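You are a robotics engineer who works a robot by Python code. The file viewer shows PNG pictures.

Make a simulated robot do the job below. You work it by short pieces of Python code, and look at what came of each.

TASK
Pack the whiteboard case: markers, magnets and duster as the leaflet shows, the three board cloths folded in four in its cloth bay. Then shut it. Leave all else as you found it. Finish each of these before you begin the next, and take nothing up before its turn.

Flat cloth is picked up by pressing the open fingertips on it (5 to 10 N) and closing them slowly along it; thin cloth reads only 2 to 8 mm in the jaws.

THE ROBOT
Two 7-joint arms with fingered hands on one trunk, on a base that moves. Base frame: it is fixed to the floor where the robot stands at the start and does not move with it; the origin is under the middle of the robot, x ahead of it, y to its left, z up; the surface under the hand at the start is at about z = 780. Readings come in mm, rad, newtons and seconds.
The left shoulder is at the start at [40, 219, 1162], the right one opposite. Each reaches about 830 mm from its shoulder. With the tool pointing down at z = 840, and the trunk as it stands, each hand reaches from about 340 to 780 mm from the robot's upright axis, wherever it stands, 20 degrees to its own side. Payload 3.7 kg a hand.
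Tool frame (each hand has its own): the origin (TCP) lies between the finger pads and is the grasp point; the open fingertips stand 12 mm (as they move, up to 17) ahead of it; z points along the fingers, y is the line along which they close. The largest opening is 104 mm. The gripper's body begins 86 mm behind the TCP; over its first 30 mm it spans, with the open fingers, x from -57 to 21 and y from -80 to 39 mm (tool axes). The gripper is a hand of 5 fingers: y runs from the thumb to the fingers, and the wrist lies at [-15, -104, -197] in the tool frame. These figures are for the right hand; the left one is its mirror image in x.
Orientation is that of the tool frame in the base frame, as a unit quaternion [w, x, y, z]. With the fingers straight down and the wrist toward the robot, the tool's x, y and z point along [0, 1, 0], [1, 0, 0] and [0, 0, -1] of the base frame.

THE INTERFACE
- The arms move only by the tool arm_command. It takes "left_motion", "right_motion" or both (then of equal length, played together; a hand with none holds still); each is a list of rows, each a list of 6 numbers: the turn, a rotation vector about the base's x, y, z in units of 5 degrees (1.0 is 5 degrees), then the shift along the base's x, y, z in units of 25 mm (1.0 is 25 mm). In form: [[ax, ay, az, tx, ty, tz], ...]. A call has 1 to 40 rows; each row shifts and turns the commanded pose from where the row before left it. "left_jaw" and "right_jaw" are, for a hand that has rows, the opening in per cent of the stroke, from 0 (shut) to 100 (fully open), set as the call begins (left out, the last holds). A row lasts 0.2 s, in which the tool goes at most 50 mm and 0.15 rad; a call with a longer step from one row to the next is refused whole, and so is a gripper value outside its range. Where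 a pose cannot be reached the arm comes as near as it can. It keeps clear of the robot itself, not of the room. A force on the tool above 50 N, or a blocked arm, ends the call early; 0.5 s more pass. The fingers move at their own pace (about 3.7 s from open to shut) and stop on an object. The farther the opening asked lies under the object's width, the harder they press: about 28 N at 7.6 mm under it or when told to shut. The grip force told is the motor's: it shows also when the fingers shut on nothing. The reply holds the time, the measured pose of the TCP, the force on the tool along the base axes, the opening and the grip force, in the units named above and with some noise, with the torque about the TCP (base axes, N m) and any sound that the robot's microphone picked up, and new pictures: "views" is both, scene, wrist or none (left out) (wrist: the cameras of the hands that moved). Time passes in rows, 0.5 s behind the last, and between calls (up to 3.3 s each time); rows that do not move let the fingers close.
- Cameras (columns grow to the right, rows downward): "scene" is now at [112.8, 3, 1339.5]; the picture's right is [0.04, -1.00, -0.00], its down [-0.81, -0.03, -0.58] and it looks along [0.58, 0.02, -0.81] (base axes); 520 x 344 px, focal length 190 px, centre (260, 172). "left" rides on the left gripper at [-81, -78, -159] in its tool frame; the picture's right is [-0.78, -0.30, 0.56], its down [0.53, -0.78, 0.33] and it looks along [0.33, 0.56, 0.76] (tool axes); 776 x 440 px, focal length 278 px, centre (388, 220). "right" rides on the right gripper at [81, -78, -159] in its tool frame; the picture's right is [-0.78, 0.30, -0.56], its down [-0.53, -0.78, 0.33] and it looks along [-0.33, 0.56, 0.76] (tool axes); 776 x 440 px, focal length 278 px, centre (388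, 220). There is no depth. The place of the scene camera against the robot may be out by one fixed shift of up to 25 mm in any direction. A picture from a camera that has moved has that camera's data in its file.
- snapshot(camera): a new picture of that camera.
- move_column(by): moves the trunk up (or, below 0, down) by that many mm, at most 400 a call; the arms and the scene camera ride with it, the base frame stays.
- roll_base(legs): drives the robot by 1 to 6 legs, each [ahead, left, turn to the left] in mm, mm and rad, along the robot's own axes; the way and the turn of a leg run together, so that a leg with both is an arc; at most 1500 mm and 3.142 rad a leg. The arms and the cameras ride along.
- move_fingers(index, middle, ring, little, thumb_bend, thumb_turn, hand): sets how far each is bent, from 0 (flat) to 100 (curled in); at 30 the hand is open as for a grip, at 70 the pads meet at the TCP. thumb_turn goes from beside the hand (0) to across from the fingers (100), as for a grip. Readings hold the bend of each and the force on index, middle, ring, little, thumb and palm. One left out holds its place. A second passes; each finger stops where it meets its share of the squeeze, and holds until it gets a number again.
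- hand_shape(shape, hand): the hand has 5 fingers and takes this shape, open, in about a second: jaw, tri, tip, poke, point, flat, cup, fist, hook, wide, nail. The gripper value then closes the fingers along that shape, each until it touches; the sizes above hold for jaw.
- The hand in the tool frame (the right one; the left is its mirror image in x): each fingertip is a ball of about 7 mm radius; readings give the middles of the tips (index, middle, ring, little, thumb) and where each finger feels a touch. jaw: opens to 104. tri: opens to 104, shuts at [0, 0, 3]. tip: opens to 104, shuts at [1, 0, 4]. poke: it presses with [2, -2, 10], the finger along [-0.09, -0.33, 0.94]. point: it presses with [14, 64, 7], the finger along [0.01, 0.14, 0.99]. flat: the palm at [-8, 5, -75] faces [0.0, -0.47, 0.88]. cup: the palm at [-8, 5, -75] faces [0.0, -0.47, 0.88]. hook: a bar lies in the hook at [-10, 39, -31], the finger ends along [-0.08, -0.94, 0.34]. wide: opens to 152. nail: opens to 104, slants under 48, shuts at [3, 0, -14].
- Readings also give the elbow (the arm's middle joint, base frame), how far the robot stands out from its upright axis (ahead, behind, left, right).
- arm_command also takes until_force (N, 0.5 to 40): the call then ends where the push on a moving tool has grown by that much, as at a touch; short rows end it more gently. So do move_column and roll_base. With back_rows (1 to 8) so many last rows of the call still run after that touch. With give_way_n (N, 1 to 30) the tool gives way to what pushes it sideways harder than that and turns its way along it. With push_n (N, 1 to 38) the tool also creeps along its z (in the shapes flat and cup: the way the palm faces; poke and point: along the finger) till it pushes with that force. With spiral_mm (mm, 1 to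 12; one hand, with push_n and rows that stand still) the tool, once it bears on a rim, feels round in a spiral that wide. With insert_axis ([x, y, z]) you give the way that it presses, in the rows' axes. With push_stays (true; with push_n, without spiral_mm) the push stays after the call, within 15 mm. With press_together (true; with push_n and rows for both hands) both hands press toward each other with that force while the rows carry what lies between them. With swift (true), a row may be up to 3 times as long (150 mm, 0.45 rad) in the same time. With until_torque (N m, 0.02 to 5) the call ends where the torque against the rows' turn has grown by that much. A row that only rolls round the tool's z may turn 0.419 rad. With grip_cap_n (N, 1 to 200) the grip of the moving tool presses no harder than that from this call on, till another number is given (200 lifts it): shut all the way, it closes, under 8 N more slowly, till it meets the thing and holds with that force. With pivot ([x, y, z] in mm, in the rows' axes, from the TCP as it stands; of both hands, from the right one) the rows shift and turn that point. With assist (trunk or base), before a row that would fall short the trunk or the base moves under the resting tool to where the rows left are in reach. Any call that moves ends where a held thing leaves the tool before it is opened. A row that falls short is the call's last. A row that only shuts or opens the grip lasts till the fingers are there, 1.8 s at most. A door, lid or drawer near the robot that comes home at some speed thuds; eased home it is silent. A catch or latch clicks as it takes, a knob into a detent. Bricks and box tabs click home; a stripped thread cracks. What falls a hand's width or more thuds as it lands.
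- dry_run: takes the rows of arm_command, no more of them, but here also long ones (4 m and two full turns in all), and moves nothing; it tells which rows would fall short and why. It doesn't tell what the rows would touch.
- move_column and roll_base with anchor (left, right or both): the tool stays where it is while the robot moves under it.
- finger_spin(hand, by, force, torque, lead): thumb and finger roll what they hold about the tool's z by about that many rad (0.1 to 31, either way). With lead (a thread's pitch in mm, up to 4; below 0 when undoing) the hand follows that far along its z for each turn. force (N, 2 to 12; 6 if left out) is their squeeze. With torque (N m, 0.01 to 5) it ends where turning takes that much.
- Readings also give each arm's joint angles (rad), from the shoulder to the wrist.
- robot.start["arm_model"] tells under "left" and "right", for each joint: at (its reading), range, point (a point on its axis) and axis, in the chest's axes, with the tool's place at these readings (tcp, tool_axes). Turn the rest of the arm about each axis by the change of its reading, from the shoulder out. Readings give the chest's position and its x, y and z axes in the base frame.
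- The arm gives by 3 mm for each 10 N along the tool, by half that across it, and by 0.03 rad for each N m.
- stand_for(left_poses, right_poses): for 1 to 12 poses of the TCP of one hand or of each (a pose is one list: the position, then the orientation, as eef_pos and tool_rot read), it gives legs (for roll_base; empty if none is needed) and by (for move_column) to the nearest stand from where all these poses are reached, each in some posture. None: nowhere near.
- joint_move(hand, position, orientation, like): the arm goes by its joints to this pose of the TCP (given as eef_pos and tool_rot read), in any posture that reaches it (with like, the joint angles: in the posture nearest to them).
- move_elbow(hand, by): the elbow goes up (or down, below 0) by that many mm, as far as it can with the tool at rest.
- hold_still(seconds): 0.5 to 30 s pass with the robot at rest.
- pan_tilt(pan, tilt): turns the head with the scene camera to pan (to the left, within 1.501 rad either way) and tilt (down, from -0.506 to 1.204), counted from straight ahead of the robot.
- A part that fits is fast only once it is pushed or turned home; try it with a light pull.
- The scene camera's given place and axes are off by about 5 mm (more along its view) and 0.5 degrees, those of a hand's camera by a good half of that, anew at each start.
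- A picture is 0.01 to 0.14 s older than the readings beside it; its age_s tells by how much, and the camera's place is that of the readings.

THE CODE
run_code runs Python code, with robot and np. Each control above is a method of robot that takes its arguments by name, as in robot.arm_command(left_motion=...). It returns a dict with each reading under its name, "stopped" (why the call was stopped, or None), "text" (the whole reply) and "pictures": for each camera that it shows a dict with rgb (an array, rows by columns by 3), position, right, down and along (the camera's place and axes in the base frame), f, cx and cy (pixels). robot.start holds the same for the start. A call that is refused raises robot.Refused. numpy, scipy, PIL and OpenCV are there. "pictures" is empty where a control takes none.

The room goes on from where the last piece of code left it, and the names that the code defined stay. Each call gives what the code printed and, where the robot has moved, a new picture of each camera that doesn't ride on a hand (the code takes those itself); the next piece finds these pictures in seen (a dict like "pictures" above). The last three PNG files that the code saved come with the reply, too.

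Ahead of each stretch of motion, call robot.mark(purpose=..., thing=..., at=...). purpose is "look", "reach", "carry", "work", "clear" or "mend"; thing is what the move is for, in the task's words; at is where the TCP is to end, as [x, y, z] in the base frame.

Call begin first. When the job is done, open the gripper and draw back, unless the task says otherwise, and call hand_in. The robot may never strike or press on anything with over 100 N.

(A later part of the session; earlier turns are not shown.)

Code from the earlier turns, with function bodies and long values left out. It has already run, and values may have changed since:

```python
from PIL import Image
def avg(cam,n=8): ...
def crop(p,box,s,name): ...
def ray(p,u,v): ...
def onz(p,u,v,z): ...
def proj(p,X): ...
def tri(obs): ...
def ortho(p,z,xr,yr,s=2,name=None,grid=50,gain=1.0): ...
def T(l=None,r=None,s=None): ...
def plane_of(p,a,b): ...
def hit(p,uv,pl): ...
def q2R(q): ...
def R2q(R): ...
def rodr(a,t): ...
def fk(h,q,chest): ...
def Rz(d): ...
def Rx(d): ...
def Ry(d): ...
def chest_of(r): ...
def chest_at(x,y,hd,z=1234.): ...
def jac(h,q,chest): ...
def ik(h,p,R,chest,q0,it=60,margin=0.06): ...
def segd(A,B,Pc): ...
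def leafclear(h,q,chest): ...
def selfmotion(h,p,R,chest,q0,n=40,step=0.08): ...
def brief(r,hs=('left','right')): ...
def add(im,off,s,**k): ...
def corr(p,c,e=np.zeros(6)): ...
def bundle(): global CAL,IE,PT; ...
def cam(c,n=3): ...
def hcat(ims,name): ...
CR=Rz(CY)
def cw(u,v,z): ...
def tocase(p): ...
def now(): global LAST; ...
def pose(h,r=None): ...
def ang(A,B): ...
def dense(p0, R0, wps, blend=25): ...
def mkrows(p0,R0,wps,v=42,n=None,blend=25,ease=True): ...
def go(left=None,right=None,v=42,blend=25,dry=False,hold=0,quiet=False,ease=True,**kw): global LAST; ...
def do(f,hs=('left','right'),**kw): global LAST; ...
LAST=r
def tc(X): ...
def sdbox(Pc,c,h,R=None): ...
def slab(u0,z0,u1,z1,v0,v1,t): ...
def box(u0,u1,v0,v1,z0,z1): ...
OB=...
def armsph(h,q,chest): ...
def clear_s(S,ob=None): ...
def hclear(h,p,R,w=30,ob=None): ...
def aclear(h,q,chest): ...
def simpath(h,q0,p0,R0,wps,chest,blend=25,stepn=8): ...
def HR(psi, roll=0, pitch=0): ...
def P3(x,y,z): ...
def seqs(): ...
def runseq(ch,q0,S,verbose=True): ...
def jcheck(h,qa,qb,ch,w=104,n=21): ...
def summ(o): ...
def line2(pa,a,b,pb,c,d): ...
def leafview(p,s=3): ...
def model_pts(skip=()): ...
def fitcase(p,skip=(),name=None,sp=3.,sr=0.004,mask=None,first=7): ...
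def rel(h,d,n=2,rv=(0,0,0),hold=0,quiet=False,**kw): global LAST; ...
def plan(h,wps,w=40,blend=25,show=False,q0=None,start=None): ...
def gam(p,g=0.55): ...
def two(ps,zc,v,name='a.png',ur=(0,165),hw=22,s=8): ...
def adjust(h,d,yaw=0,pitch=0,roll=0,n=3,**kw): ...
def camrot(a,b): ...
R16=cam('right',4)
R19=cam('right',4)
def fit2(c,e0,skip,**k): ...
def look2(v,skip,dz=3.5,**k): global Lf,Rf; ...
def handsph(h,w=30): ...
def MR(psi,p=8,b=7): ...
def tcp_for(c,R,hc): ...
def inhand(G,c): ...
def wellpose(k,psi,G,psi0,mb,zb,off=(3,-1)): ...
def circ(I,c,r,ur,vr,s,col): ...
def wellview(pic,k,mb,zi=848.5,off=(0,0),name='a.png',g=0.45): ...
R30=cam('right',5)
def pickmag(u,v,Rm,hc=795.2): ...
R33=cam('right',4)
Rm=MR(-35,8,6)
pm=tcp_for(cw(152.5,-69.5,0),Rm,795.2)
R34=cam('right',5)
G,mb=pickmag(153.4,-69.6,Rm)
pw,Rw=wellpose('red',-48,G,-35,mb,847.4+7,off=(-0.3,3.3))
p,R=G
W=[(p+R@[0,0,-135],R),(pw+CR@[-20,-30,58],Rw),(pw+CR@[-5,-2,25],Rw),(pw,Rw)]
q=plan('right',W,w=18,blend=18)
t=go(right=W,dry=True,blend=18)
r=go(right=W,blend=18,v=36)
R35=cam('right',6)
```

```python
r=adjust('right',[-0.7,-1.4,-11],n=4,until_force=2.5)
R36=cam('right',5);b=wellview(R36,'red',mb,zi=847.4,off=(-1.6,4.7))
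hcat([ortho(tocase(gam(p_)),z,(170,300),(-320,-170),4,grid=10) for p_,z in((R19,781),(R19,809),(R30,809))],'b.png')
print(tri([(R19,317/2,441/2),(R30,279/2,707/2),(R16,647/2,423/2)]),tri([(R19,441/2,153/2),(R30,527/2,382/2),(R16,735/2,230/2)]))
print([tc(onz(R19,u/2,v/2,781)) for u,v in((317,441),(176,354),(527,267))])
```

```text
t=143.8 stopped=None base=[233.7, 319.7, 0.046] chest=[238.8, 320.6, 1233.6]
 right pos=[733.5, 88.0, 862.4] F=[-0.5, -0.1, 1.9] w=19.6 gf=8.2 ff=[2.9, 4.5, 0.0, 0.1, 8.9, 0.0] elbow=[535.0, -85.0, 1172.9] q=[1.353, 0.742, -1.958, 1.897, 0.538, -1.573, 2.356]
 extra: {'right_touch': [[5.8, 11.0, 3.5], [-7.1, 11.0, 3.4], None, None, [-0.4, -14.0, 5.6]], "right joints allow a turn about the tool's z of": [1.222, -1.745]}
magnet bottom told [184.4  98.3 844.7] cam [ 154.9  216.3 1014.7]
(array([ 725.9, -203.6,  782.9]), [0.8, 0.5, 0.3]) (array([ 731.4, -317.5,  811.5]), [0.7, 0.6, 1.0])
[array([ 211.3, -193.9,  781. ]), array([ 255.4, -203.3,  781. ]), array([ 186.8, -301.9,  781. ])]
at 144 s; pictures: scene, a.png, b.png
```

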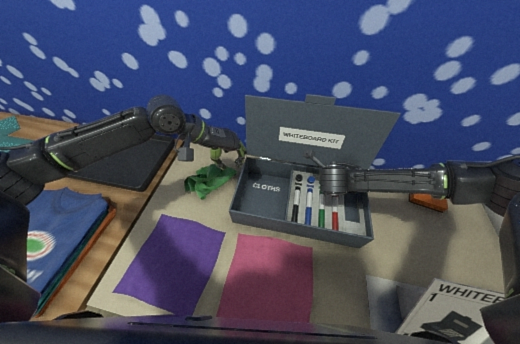

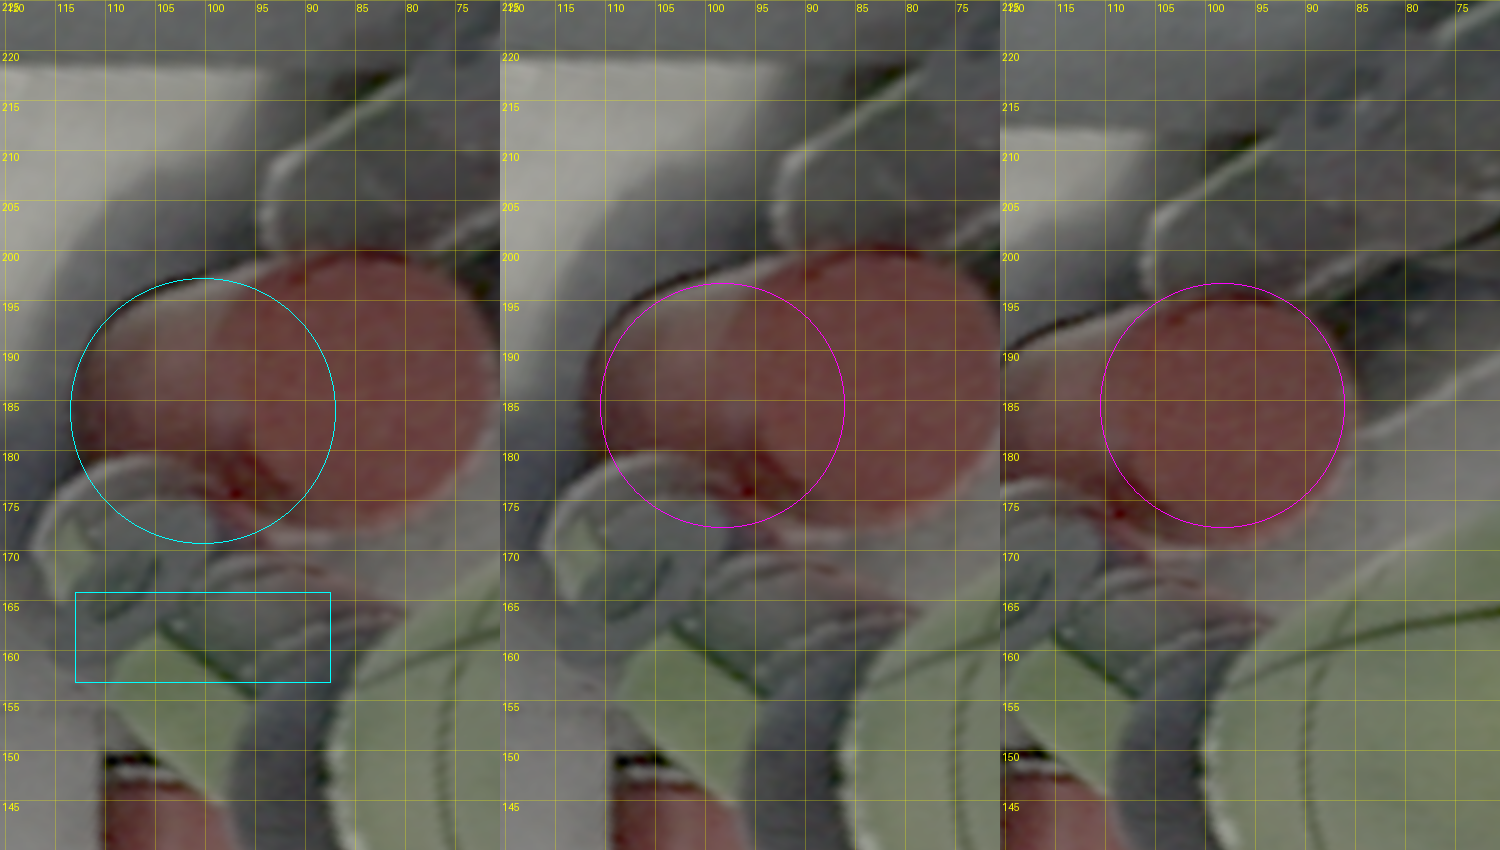

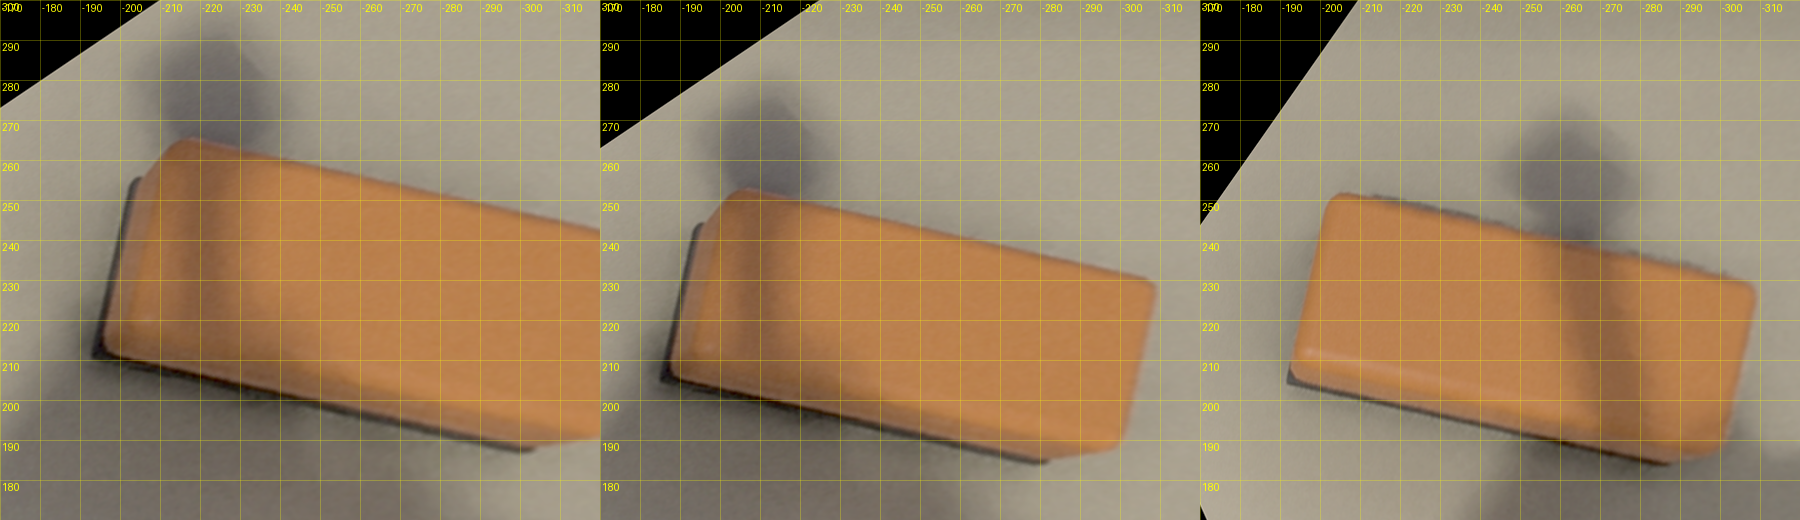

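```python
r=rel('right',[0,0,0],n=1,right_jaw=26)
crop(gam(cam('right',4),.5),(260,180,440,360),5,'b.png')
p,R=pose('right');Rd=MR(-108.9,0,6);dc=cw(221.1,-252.6,0)
pd=np.array([dc[0],dc[1],781+21.5])-Rd@np.array([-2,0,2.])
W=[(p+[0,0,22],R),(p+CR@[-14,-6,62],R),(cw(170,-90,935),MR(-70,4,7)),(pd+Rd@[0,0,-105],Rd),(pd+Rd@[0,0,-60],Rd)]
q=plan('right',W,w=104,blend=16,show=8)
q=plan('right',[(pd,Rd)],q0=q,start=W[-1],w=122)
Rp=Rz(102.4)@Rd;pp=cw(111.75+2,41.75+1,847.4-8+21.5)-Rp@np.array([-2,0,2.])
W2=[(pd+Rd@[0,0,-110],Rd),(cw(125,-80,945),Rz(70)@Rd),(pp+[0,0,70],Rp),(pp,Rp)]
q=plan('right',W2,q0=q,start=(pd,Rd),w=108,show=8)
print(hclear('right',pp,Rp,120))
```

```text
t=144.9 stopped=None base=[233.7, 319.7, 0.046] chest=[238.8, 320.6, 1233.6]
 right pos=[733.5, 87.8, 862.4] F=[-0.2, -0.8, 2.9] w=26.9 gf=0.1 ff=[0.0, 0.0, 0.0, 0.0, 2.3, 0.1] elbow=[535.0, -85.0, 1172.9] q=[1.353, 0.742, -1.957, 1.897, 0.538, -1.573, 2.354]
 extra: {'left_mean force': [0.13, 0.35, -0.2], 'right_mean force': [-0.1, -0.58, 1.52], 'right_touch': [None, None, None, None, [-2.3, -23.1, 11.2]], "right joints allow a turn about the tool's z of": [1.222, -1.745]}
right fail 0 arm (81.4, 'wallB', 19) hand (-9.7, 'lid', 18) @2/53 lim 0.35 j6 jump 0.05 min|q6| 1.35 q [1.35, 1.07, -1.86, 1.12, 1.05, -1.35, 2.25] elbow [ 464. -156. 1192.]
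    [733.  88. 862.] [1.35, 0.74, -1.96, 1.88, 0.54, -1.56, 2.35] (97.6, 'leaf', 4) (-9.3, 'back', 19)
    [717.  68. 925.] [1.47, 0.86, -1.91, 2.06, 0.63, -1.66, 2.3] (116.5, 'leaf', 4) (12.4, 'lid', 18)
    [708. -12. 930.] [1.49, 1.07, -1.91, 2.06, 0.66, -1.6, 2.28] (107.7, 'leaf', 7) (46.5, 'lid', 18)
    [699. -91. 934.] [1.51, 1.24, -1.9, 1.99, 0.71, -1.53, 2.22] (103.0, 'leaf', 7) (51.3, 'rwall', 13)
    [ 706. -152.  926.] [1.5, 1.25, -1.88, 1.79, 0.81, -1.51, 2.25] (101.9, 'leaf', 7) (29.5, 'lid', 24)
    [ 714. -211.  917.] [1.48, 1.21, -1.86, 1.52, 0.93, -1.48, 2.26] (100.1, 'leaf', 7) (43.4, 'wallB', 24)
    [ 723. -261.  896.] [1.42, 1.12, -1.85, 1.21, 1.04, -1.43, 2.24] (85.2, 'wallB', 19) (12.4, 'wallB', 24)
right fail 0 arm (65.9, 'leaf', 7) hand (3.1, 'wallB', 24) @6/8 lim 0.65 j6 jump 0.04 min|q6| 1.21 q [1.22, 0.94, -1.87, 0.91, 1.09, -1.21, 2.25] elbow [ 486. -132. 1158.]
right fail 0 arm (57.3, 'leaf', 14) hand (3.1, 'wallB', 24) @0/78 lim 0.25 j4 jump 0.04 min|q6| 0.85 q [1.34, 1.29, -1.99, 2.15, 0.38, -0.85, 1.62] elbow [ 403. -190. 1202.]
    [ 732. -265.  805.] [1.22, 0.94, -1.87, 0.91, 1.09, -1.21, 2.25] (65.9, 'leaf', 7) (3.1, 'wallB', 24)
    [ 724. -262.  884.] [1.4, 1.1, -1.86, 1.18, 1.04, -1.4, 2.25] (83.8, 'wallB', 19) (11.1, 'wallB', 24)
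    [ 713. -239.  918.] [1.48, 1.22, -1.86, 1.43, 0.97, -1.45, 2.2] (100.3, 'leaf', 7) (35.9, 'wallB', 24)
    [ 699. -203.  924.] [1.51, 1.32, -1.87, 1.67, 0.87, -1.41, 2.13] (102.8, 'leaf', 7) (74.4, 'wallB', 24)
    [ 686. -167.  930.] [1.52, 1.4, -1.88, 1.87, 0.79, -1.36, 2.02] (107.3, 'leaf', 7) (65.6, 'lid', 24)
    [ 673. -132.  936.] [1.53, 1.47, -1.89, 2.02, 0.72, -1.28, 1.89] (101.2, 'leaf', 12) (89.6, 'rwall', 13)
    [660. -96. 942.] [1.53, 1.53, -1.89, 2.14, 0.68, -1.19, 1.74] (95.1, 'leaf', 13) (75.9, 'rwall', 13)
    [655. -50. 942.] [1.53, 1.52, -1.9, 2.22, 0.65, -1.1, 1.62] (90.1, 'leaf', 17) (58.0, 'rwall', 13)
    [656.   4. 937.] [1.51, 1.45, -1.92, 2.26, 0.63, -1.02, 1.52] (83.0, 'leaf', 17) (48.9, 'rwall', 19)
    [657.  43. 912.] [1.46, 1.36, -1.95, 2.24, 0.55, -0.92, 1.49] (72.5, 'leaf', 17) (35.8, 'rwall', 19)
(4.8, 'rwall', 20)
at 145 s; pictures: scene, b.png
```

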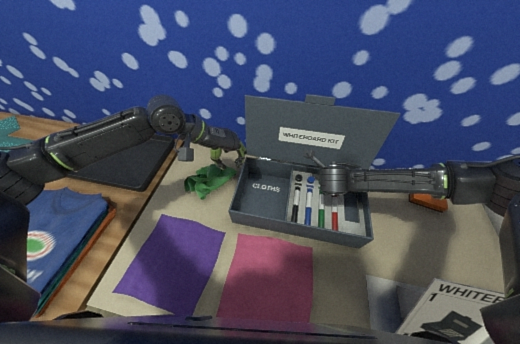

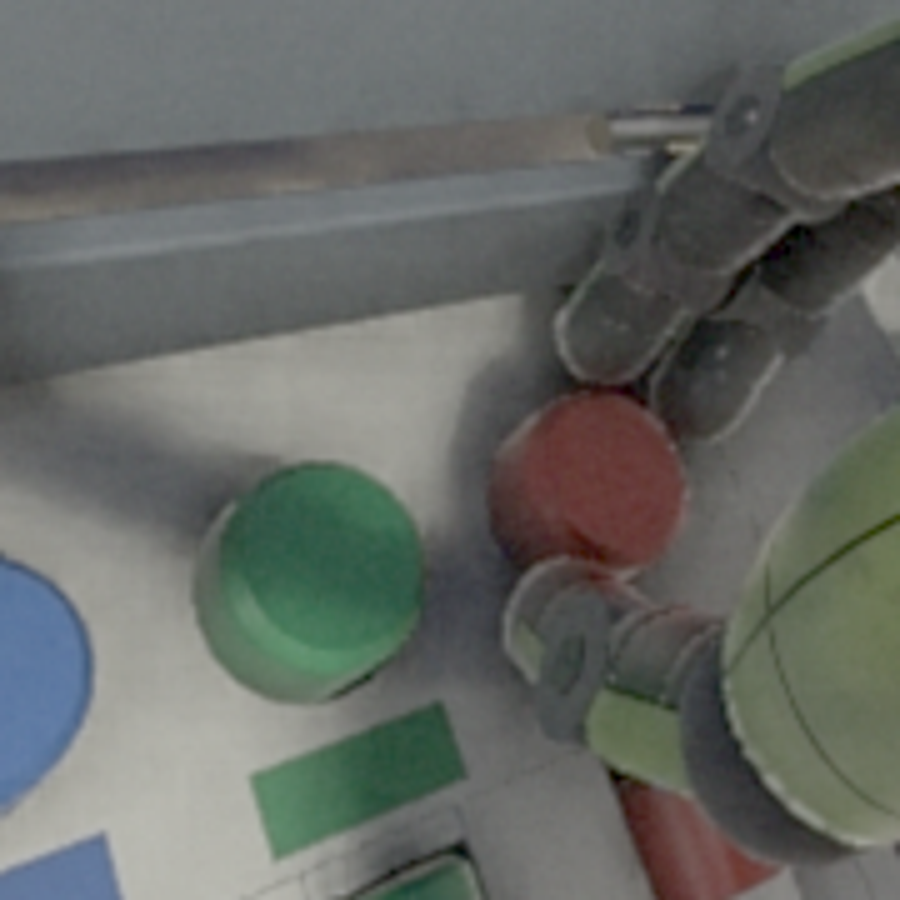

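```python
Rd=MR(-108.9,0,7);pd=np.array([dc[0],dc[1],781+21.5])-Rd@np.array([-2,0,2.])
robot.mark(purpose='reach',thing='duster',at=pd.tolist())
r=go(right=[(p+[0,0,22],R),(p+CR@[-22,-14,62],R)],blend=14,quiet=True)
W=[(cw(170,-90,935),MR(-70,4,7)),(pd+Rd@[0,0,-105],Rd),(pd+Rd@[0,0,-55],Rd)]
plan('right',W,w=90)
r=go(right=W,right_jaw=100,v=38)
r=do('move_fingers',('right',),index=20,middle=20,ring=100,little=100,thumb_bend=20,hand='right');print(r['right_fingertips'],r['right_bend'])
R37=cam('right',5);crop(gam(R37,0.65),(0,0,776,440),2,'a.png')
hcat([ortho(tocase(gam(R37)),z,(170,290),(-330,-170),5,grid=10) for z in(781,809)],'c.png')
print(tc(R37['position']))
```

```text
right fail 0 arm (84.7, 'wallB', 19) hand (12.5, 'wallB', 24) @45/46 lim 0.34 j6 jump 0.04 min|q6| 1.33 q [1.35, 1.07, -1.88, 1.13, 1.05, -1.33, 2.29] elbow [ 464. -157. 1192.]
t=149.6 stopped=None base=[233.7, 319.7, 0.046] chest=[238.6, 319.1, 1233.7]
 right pos=[725.1, -263.1, 859.9] F=[-0.4, -0.7, 0.3] w=97.3 gf=0.0 ff=[0.0, 0.0, 0.0, 0.0, 0.1, 0.0] elbow=[460.3, -160.0, 1193.0] q=[1.358, 1.082, -1.88, 1.157, 1.037, -1.337, 2.292]
 extra: {"right joints allow a turn about the tool's z of": [0.698, -1.571]}
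t=151.3 stopped=None base=[233.7, 319.7, 0.046] chest=[238.7, 319.2, 1233.7]
 right pos=[725.5, -263.3, 858.9] F=[0.0, -0.9, 0.2] w=106.0 gf=0.1 ff=[0.0, 0.0, 0.0, 0.1, 0.0, 0.0] elbow=[460.1, -158.9, 1193.0] q=[1.354, 1.08, -1.88, 1.154, 1.037, -1.337, 2.292]
 extra: {'left_mean force': [0.06, 0.35, -0.16], 'right_mean force': [-0.03, -0.75, 0.24]}
[[6.3, 53.9, 3.9], [-11.2, 73.2, 0.1], [-24.4, -9.7, -62.0], [-35.6, -9.4, -66.5], [3.7, -67.1, -0.9]] [33.0, 22.0, 99.0, 100.0, 26.0, 97.0]
[ 295.1 -187.5 1025.3]
at 151 s; pictures: scene, a.png, c.png
```

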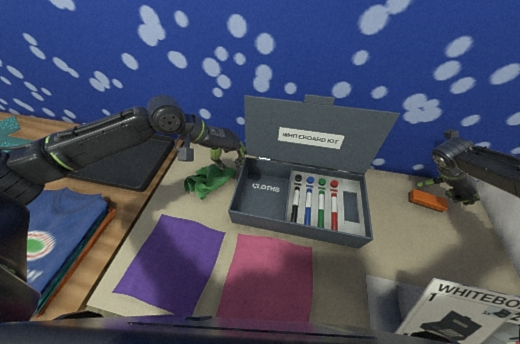

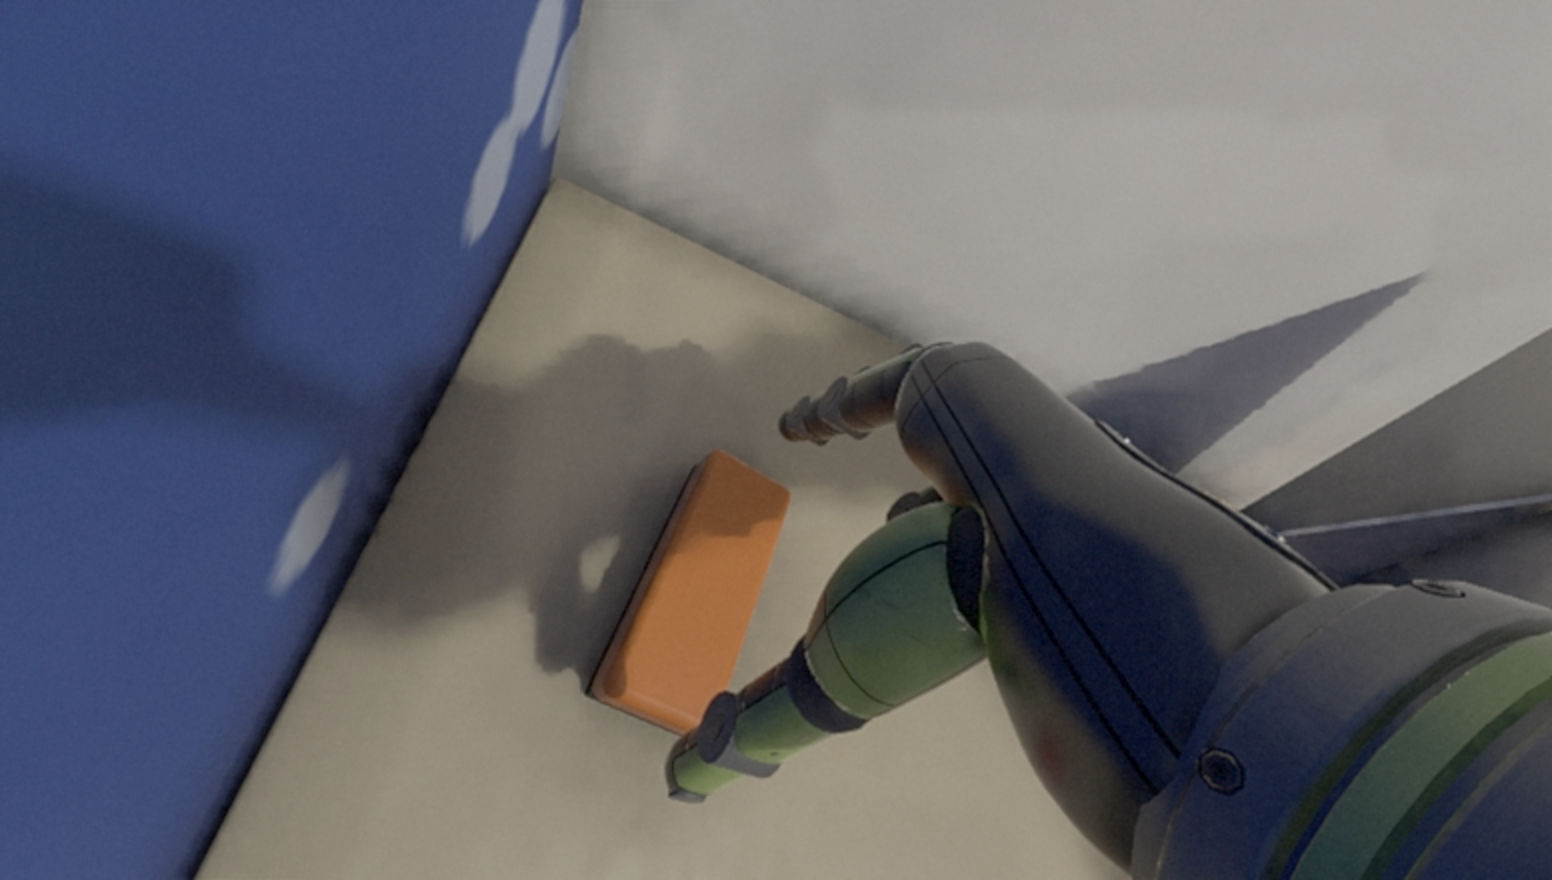

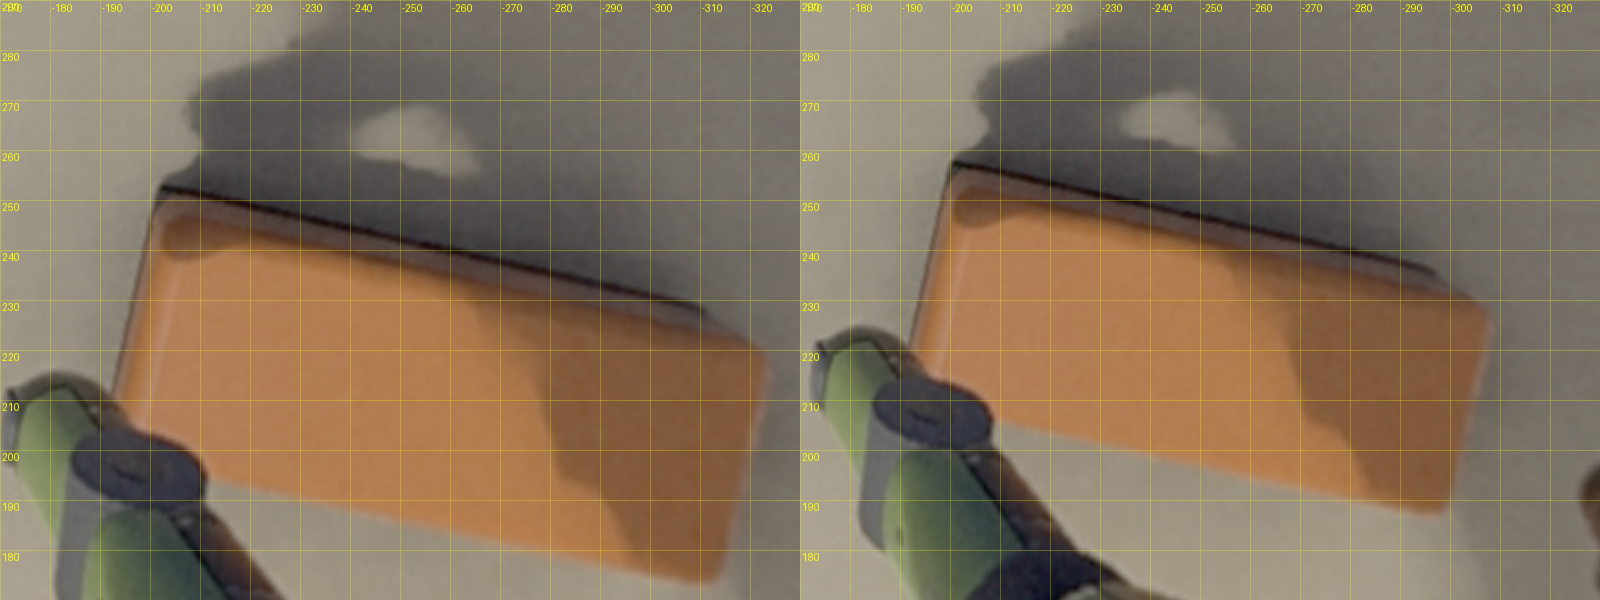

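```python
print(LAST['text'][-900:])
r=do('move_fingers',('right',),index=20,thumb_bend=22,hand='right');print(r['right_fingertips'],r['right_bend'],r['right_shape'])
```

```text
472.0, 771.3, 1165.0]
right_eef_pos: [725.5, -263.3, 858.9]
right_tool_rot: [0.01, 0.985, -0.163, 0.06]
right_wrist_force: [0.0, -0.9, 0.2]
right_mean force: [-0.03, -0.75, 0.24]
right_ft_torque: [0.15, 0.01, 0.0]
right_grip_width: 106.0
right_gripper_force: 0.1
right_shape: fingers
right_bend: [33.0, 22.0, 99.0, 100.0, 26.0, 97.0]
right_finger forces: [0.0, 0.0, 0.0, 0.1, 0.0, 0.0]
right_fingertips: [[6.3, 53.9, 3.9], [-11.2, 73.2, 0.1], [-24.4, -9.7, -62.0], [-35.6, -9.4, -66.5], [3.7, -67.1, -0.9]]
right_joint angles: [1.354, 1.08, -1.88, 1.154, 1.037, -1.337, 2.292]
right_elbow: [460.1, -158.9, 1193.0]
trunk travel left (down, up): [-471.0, 1.0]
robot x, y, heading: [233.7, 319.7, 0.046]
stands out: [520.0, 290.0, 510.0, 680.0]
chest position: [238.7, 319.2, 1233.7]
chest axes: [[0.9988, 0.0492, -0.0026], [-0.0492, 0.9988, 0.0011], [0.0027, -0.001, 1.0]]
head pan, tilt: [0.04, 0.946]
t=152.2 stopped=None base=[233.7, 319.7, 0.046] chest=[238.7, 319.2, 1233.7]
 right pos=[725.5, -263.3, 858.9] F=[-0.1, -0.7, 0.3] w=106.0 gf=0.1 ff=[0.0, 0.0, 0.1, 0.0, 0.0, 0.0] elbow=[460.1, -158.9, 1193.0] q=[1.354, 1.08, -1.88, 1.154, 1.037, -1.337, 2.292]
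 extra: {'left_mean force': [0.09, 0.34, -0.15], 'right_mean force': [-0.04, -0.76, 0.23]}
[[6.3, 53.9, 3.9], [-11.2, 76.2, 0.2], [-24.4, -9.7, -62.0], [-35.6, -9.4, -66.5], [-1.1, -66.5, -0.6]] [33.0, 20.0, 100.0, 100.0, 15.0, 97.0] fingers
at 152 s; pictures: scene
```

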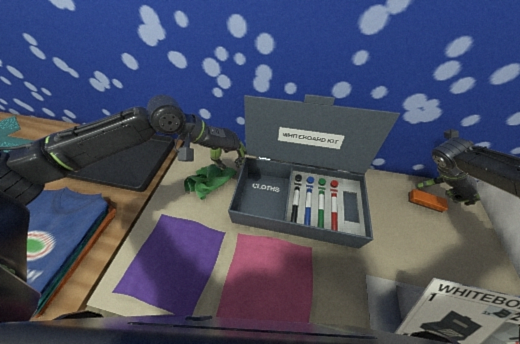

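```python
r=do('move_fingers',('right',),index=20,hand='right');print(r['right_fingertips'],r['right_bend'],r['right_shape'])
```

```text
t=153.1 stopped=None base=[233.7, 319.7, 0.046] chest=[238.7, 319.2, 1233.7]
 right pos=[725.5, -263.2, 858.9] F=[0.1, -0.7, 0.2] w=106.4 gf=0.0 ff=[0.0, 0.1, 0.1, 0.1, 0.0, 0.0] elbow=[460.1, -158.9, 1193.0] q=[1.354, 1.08, -1.88, 1.154, 1.037, -1.337, 2.292]
 extra: {'left_mean force': [0.1, 0.37, -0.16], 'right_mean force': [-0.06, -0.76, 0.24]}
[[5.5, 55.0, 3.9], [-11.2, 76.2, 0.2], [-24.4, -9.7, -62.0], [-35.6, -9.4, -66.5], [-1.1, -66.5, -0.6]] [33.0, 20.0, 100.0, 100.0, 15.0, 97.0] fingers
at 153 s; pictures: scene
```

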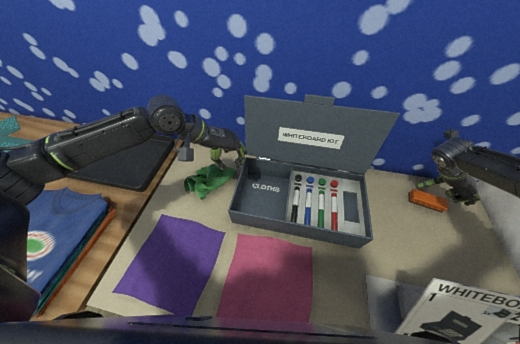

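```python
r=do('hand_shape',('right',),shape='wide',hand='right');print(r['right_fingertips'],r['right_bend'],r['right_shape'])
crop(gam(cam('right',3),0.65),(250,120,560,440),3,'a.png')
```

```text
t=154.0 stopped=None base=[233.7, 319.7, 0.046] chest=[238.7, 319.2, 1233.7]
 right pos=[725.5, -263.2, 858.9] F=[-0.1, -0.9, 0.4] w=150.5 gf=0.0 ff=[0.1, 0.0, 0.0, 0.0, 0.1, 0.1] elbow=[460.1, -158.9, 1193.0] q=[1.354, 1.08, -1.88, 1.154, 1.037, -1.335, 2.292]
[[6.3, 82.6, -13.9], [-11.7, 83.4, -11.6], [-27.9, 73.8, -10.4], [-44.9, 67.3, -27.0], [2.2, -83.3, -15.1]] [14.0, 16.0, 21.0, 17.0, 1.0, 100.0] wide
at 154 s; pictures: scene, a.png
```

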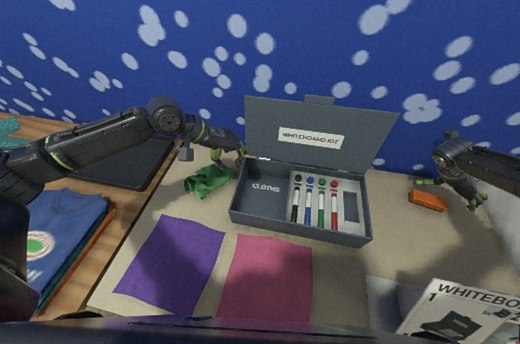

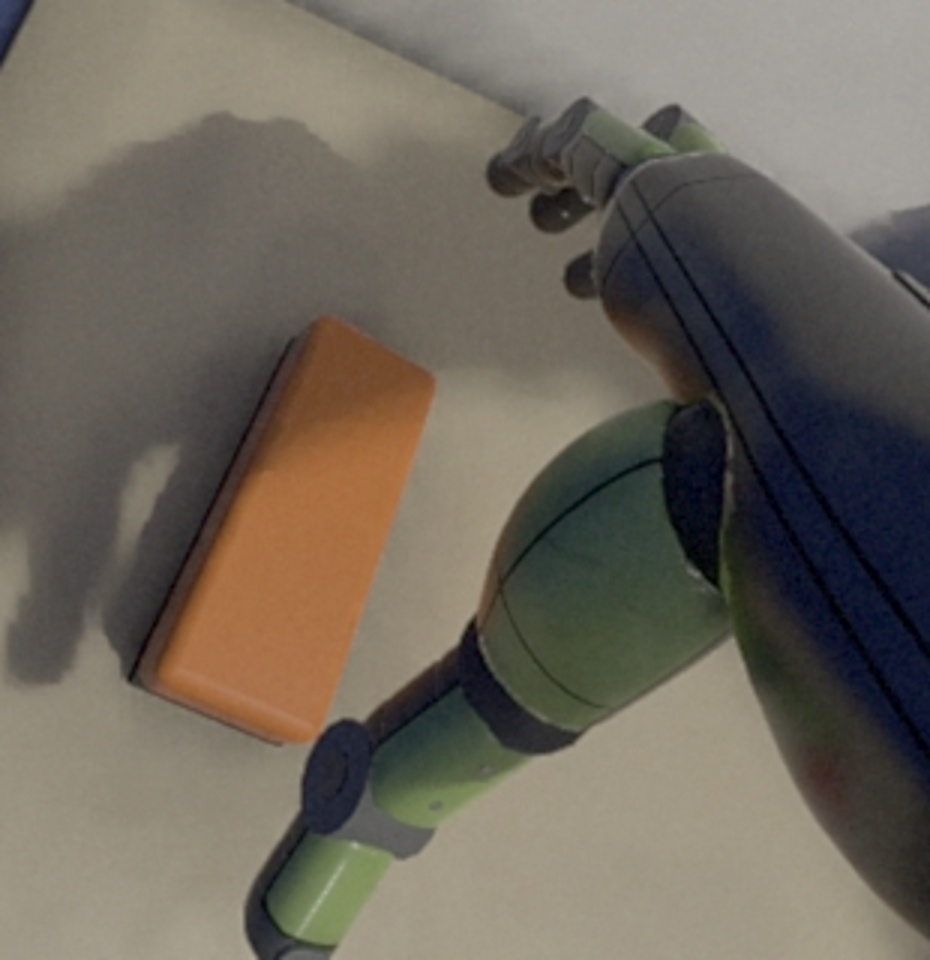

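```python
print('wall',tc(onz(R37,557/2,180/2,781)),tc(onz(R37,300/2,670/2,781)))
Rd=MR(-109.4,0,7);dc=cw(219.0,-251.3,0)
pd=np.array([dc[0],dc[1],781+23])-Rd@np.array([-9,0,-3.])
plan('right',[(pd,Rd)],w=122)
r=go(right=[(pd+Rd@[0,0,-10],Rd)],right_jaw=83,v=12,until_force=4);print(r['right_fingertips'])
crop(gam(cam('right',3),0.65),(250,120,560,440),3,'a.png')
```

```text
wall [ 338.8 -454.7  781. ] [ 344.  -196.5  781. ]
right fail 0 arm (66.0, 'leaf', 7) hand (0.3, 'wallB', 24) @6/7 lim 0.68 j6 jump 0.05 min|q6| 1.20 q [1.21, 0.92, -1.88, 0.88, 1.09, -1.2, 2.27] elbow [ 490. -129. 1156.]
t=156.4 stopped=None base=[233.7, 319.7, 0.046] chest=[238.9, 319.3, 1233.7]
 right pos=[736.2, -264.7, 811.8] F=[-0.3, -1.1, 0.0] w=126.3 gf=0.1 ff=[0.0, 0.0, 0.0, 0.0, 0.1, 0.1] elbow=[483.0, -136.2, 1163.0] q=[1.234, 0.96, -1.859, 0.949, 1.065, -1.232, 2.278]
 extra: {"right joints allow a turn about the tool's z of": [0.524, -2.618]}
[[6.4, 68.8, -4.4], [-11.1, 70.1, -1.7], [-26.9, 70.6, -6.5], [-43.4, 68.4, -26.8], [0.4, -70.8, -4.2]]
at 156 s; pictures: scene, a.png
```

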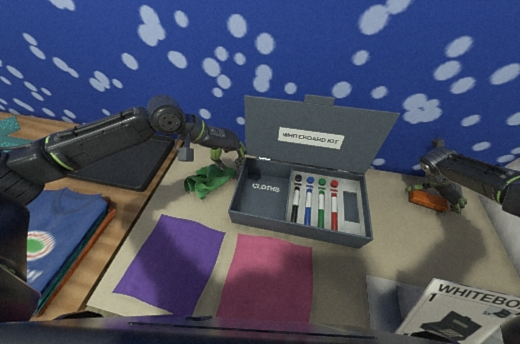

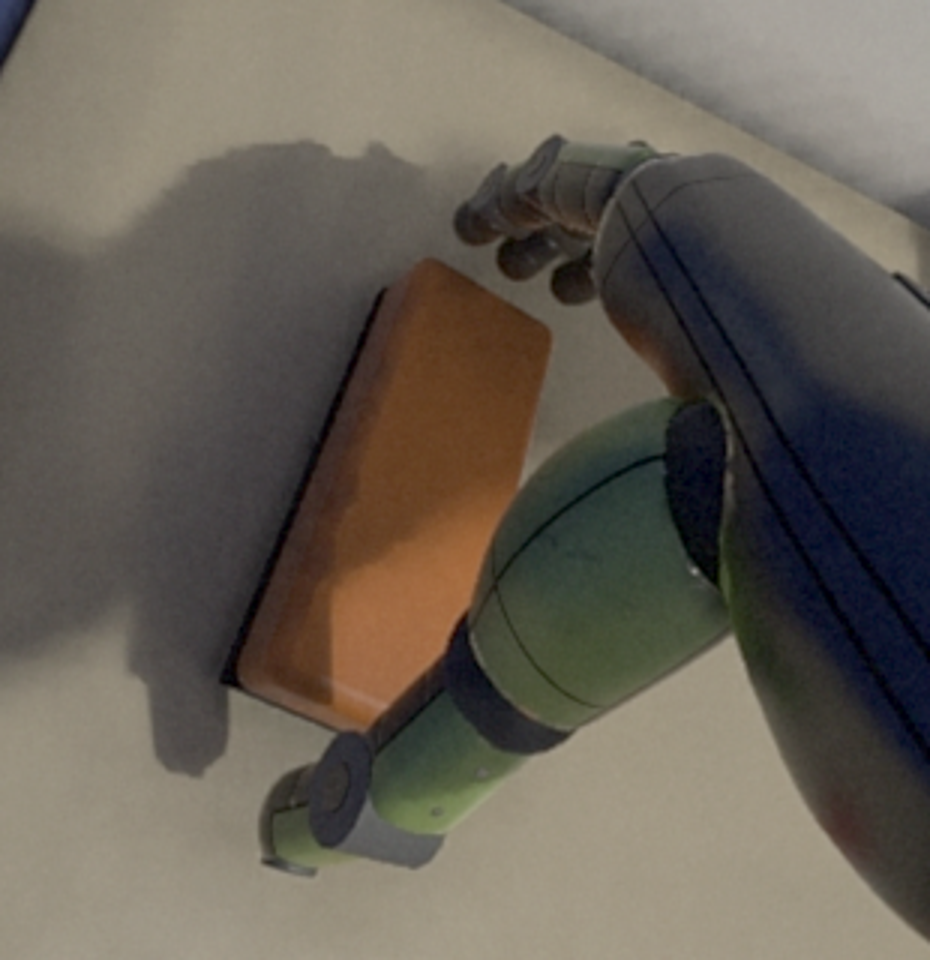

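```python
p,R=pose('right');pd=p+Rd@[0,0,8.5]
r=go(right=[(pd,Rd)],v=5,until_force=3,ease=False,quiet=True);print(r['stopped'])
r=rel('right',[0,0,0],n=1,right_jaw=60,grip_cap_n=12);print(r['right_fingertips'],r['right_bend'])
R38=cam('right',4);G=pose('right');crop(gam(R38,0.65),(250,120,560,440),3,'a.png')
hcat([ortho(tocase(gam(R38)),z,(170,290),(-330,-170),5,grid=10) for z in(781,809)],'c.png')
```

```text
None
t=158.4 stopped=None base=[233.7, 319.7, 0.046] chest=[238.7, 319.3, 1233.7]
 right pos=[736.9, -265.0, 804.3] F=[-0.3, -0.2, 1.1] w=100.4 gf=11.9 ff=[8.3, 4.6, 2.9, 0.0, 16.5, 0.0] elbow=[485.9, -132.0, 1157.9] q=[1.213, 0.942, -1.855, 0.916, 1.07, -1.215, 2.274]
 extra: {'left_mean force': [0.09, 0.34, -0.18], 'right_mean force': [-0.32, -0.7, 0.71], 'right_touch': [[7.3, 56.9, -9.6], [-11.2, 57.0, 2.4], [-27.7, 57.2, -3.9], None, [0.8, -52.7, -10.3]], "right joints allow a turn about the tool's z of": [0.349, -2.443]}
[[5.7, 63.3, 0.0], [-11.5, 62.3, 2.5], [-28.3, 61.6, -0.6], [-43.3, 56.1, -18.8], [1.5, -58.7, 1.2]] [29.0, 29.0, 29.0, 33.0, 37.0, 97.0]
at 158 s; pictures: scene, a.png, c.png
```

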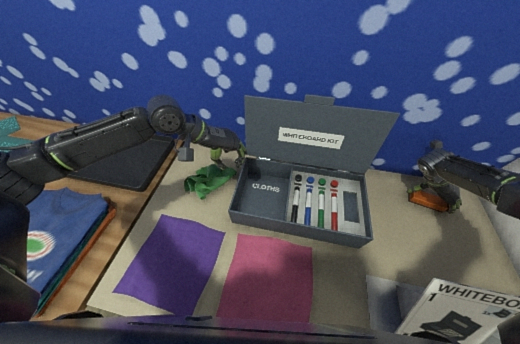

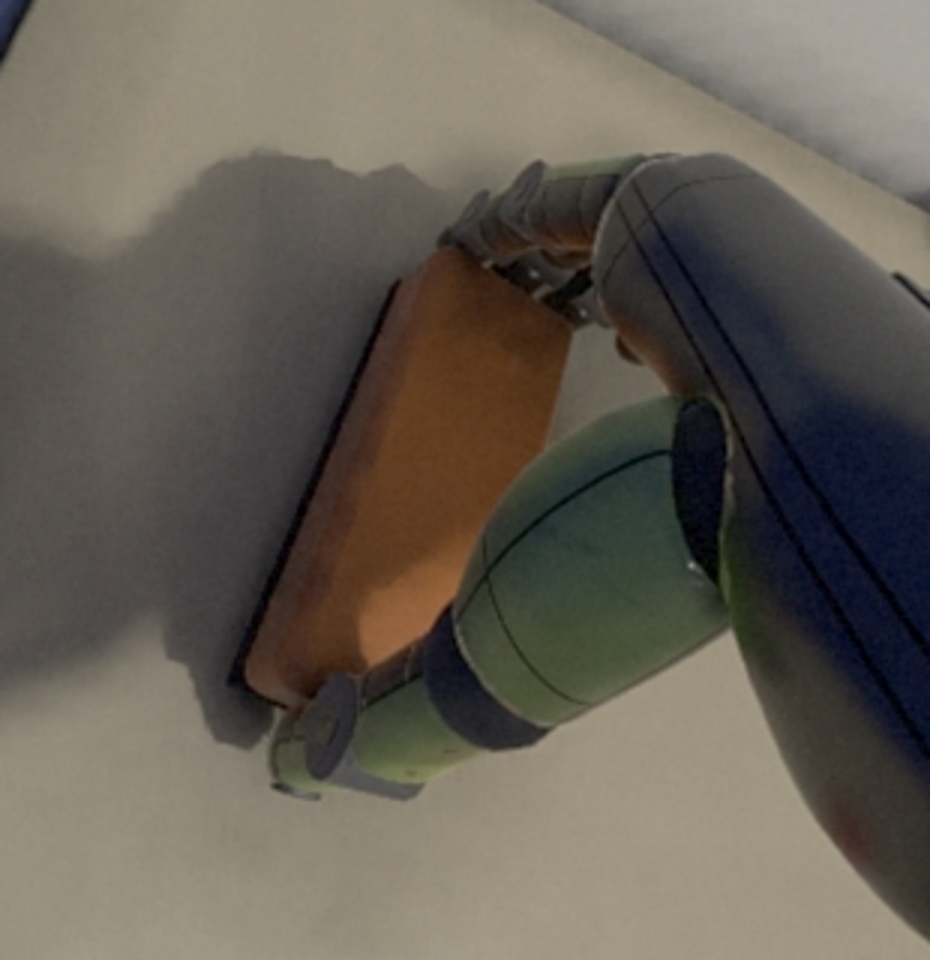

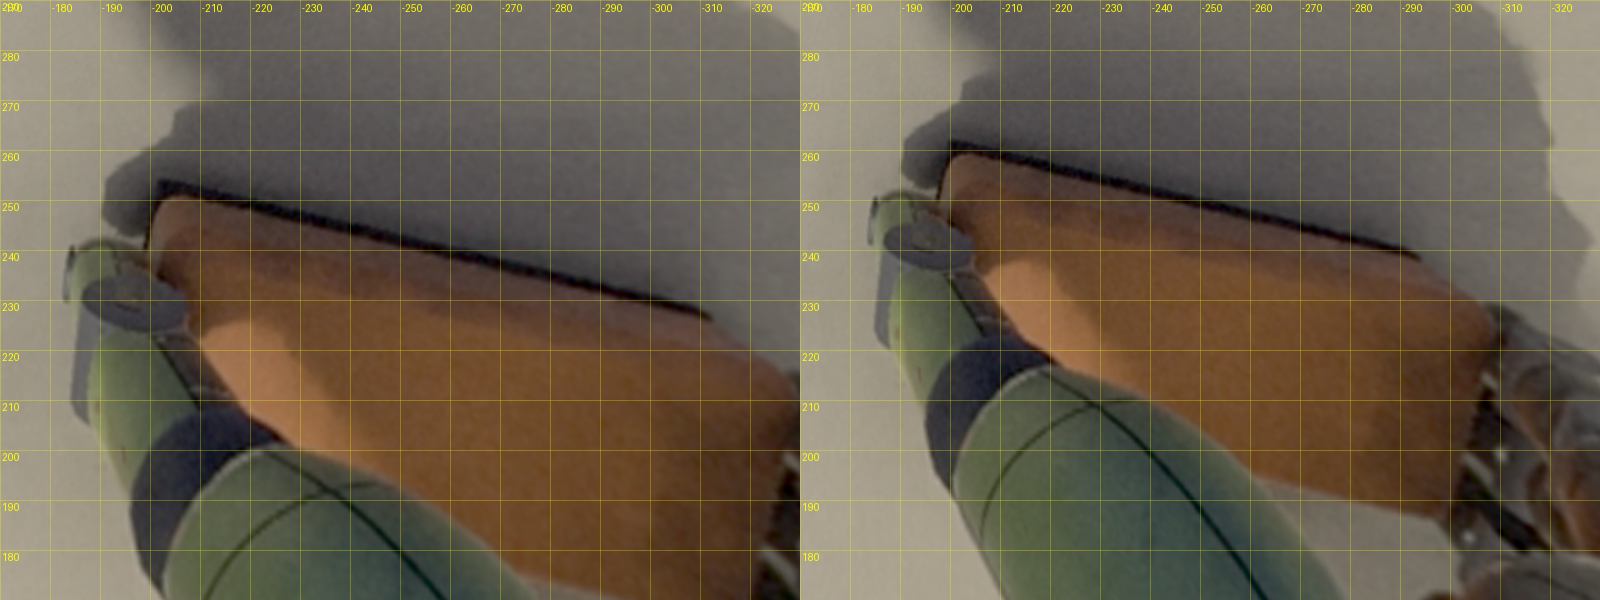

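```python
import inspect
S=cam('scene');L=cam('left');R=cam('right')
Image.fromarray(S['rgb']).resize((1560,1032),Image.BICUBIC).save('s.png')
Image.fromarray(gam(L)['rgb']).resize((1552,880),Image.BICUBIC).save('l.png')
Image.fromarray(gam(R)['rgb']).resize((1552,880),Image.BICUBIC).save('r.png')
print(OB)
pd,Rd=pose('right')
dc=cw(219,-251.5,781)
print(inhand((pd,Rd),dc))
```

```text
{'leaf': (array([-192.5, -220. ,  912. ]), array([151.6, 212. ,   3.5]), array([[ 0.5,  0. , -0.9],
       [ 0. ,  1. ,  0. ],
       [ 0.9,  0. ,  0.5]])), 'gus1': (array([-143. ,  -93.5,  870. ]), array([93.4,  3.5, 30. ]), array([[-0.3,  0. , -1. ],
       [ 0. ,  1. ,  0. ],
       [ 1. ,  0. , -0.3]])), 'gus2': (array([-143. , -345.5,  870. ]), array([93.4,  3.5, 30. ]), array([[-0.3,  0. , -1. ],
       [ 0. ,  1. ,  0. ],
       [ 1. ,  0. , -0.3]])), 'front': (array([  3. , 214. , 828.5]), array([  3. , 214. ,  49.5]), None), 'back': (array([222., 214., 829.]), array([  3., 214.,  50.]), None), 'rwall': (array([112.5,   2.8, 828.5]), array([112.5,   2.8,  49.5]), None), 'lwall': (array([112.5, 425. , 828.5]), array([112.5,   3. ,  49.5]), None), 'div': (array([112.5, 247.5, 821. ]), array([112.5,   2.5,  42. ]), None), 'lid': (array([253.5, 213.5, 992. ]), array([112.1, 214.5,   3. ]), array([[ 0.2,  0. , -1. ],
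       [ 0. ,  1. ,  0. ],
       [ 1. ,  0. ,  0.2]])), 'tab': (array([ 277.5,  213. , 1113. ]), array([11.3, 38. ,  3. ]), array([[ 0.2,  0. , -1. ],
       [ 0. ,  1. ,  0. ],
       [ 1. ,  0. ,  0.2]])), 'wallB': (array([ 370.,    0., 1250.]), array([  30., 2000., 1250.]), None), 'wallR': (array([-800., -491., 1250.]), array([1200.,   29., 1250.]), None)}
[-11.8   0.7  22. ]
at 158 s; pictures: s.png, l.png, r.png
```

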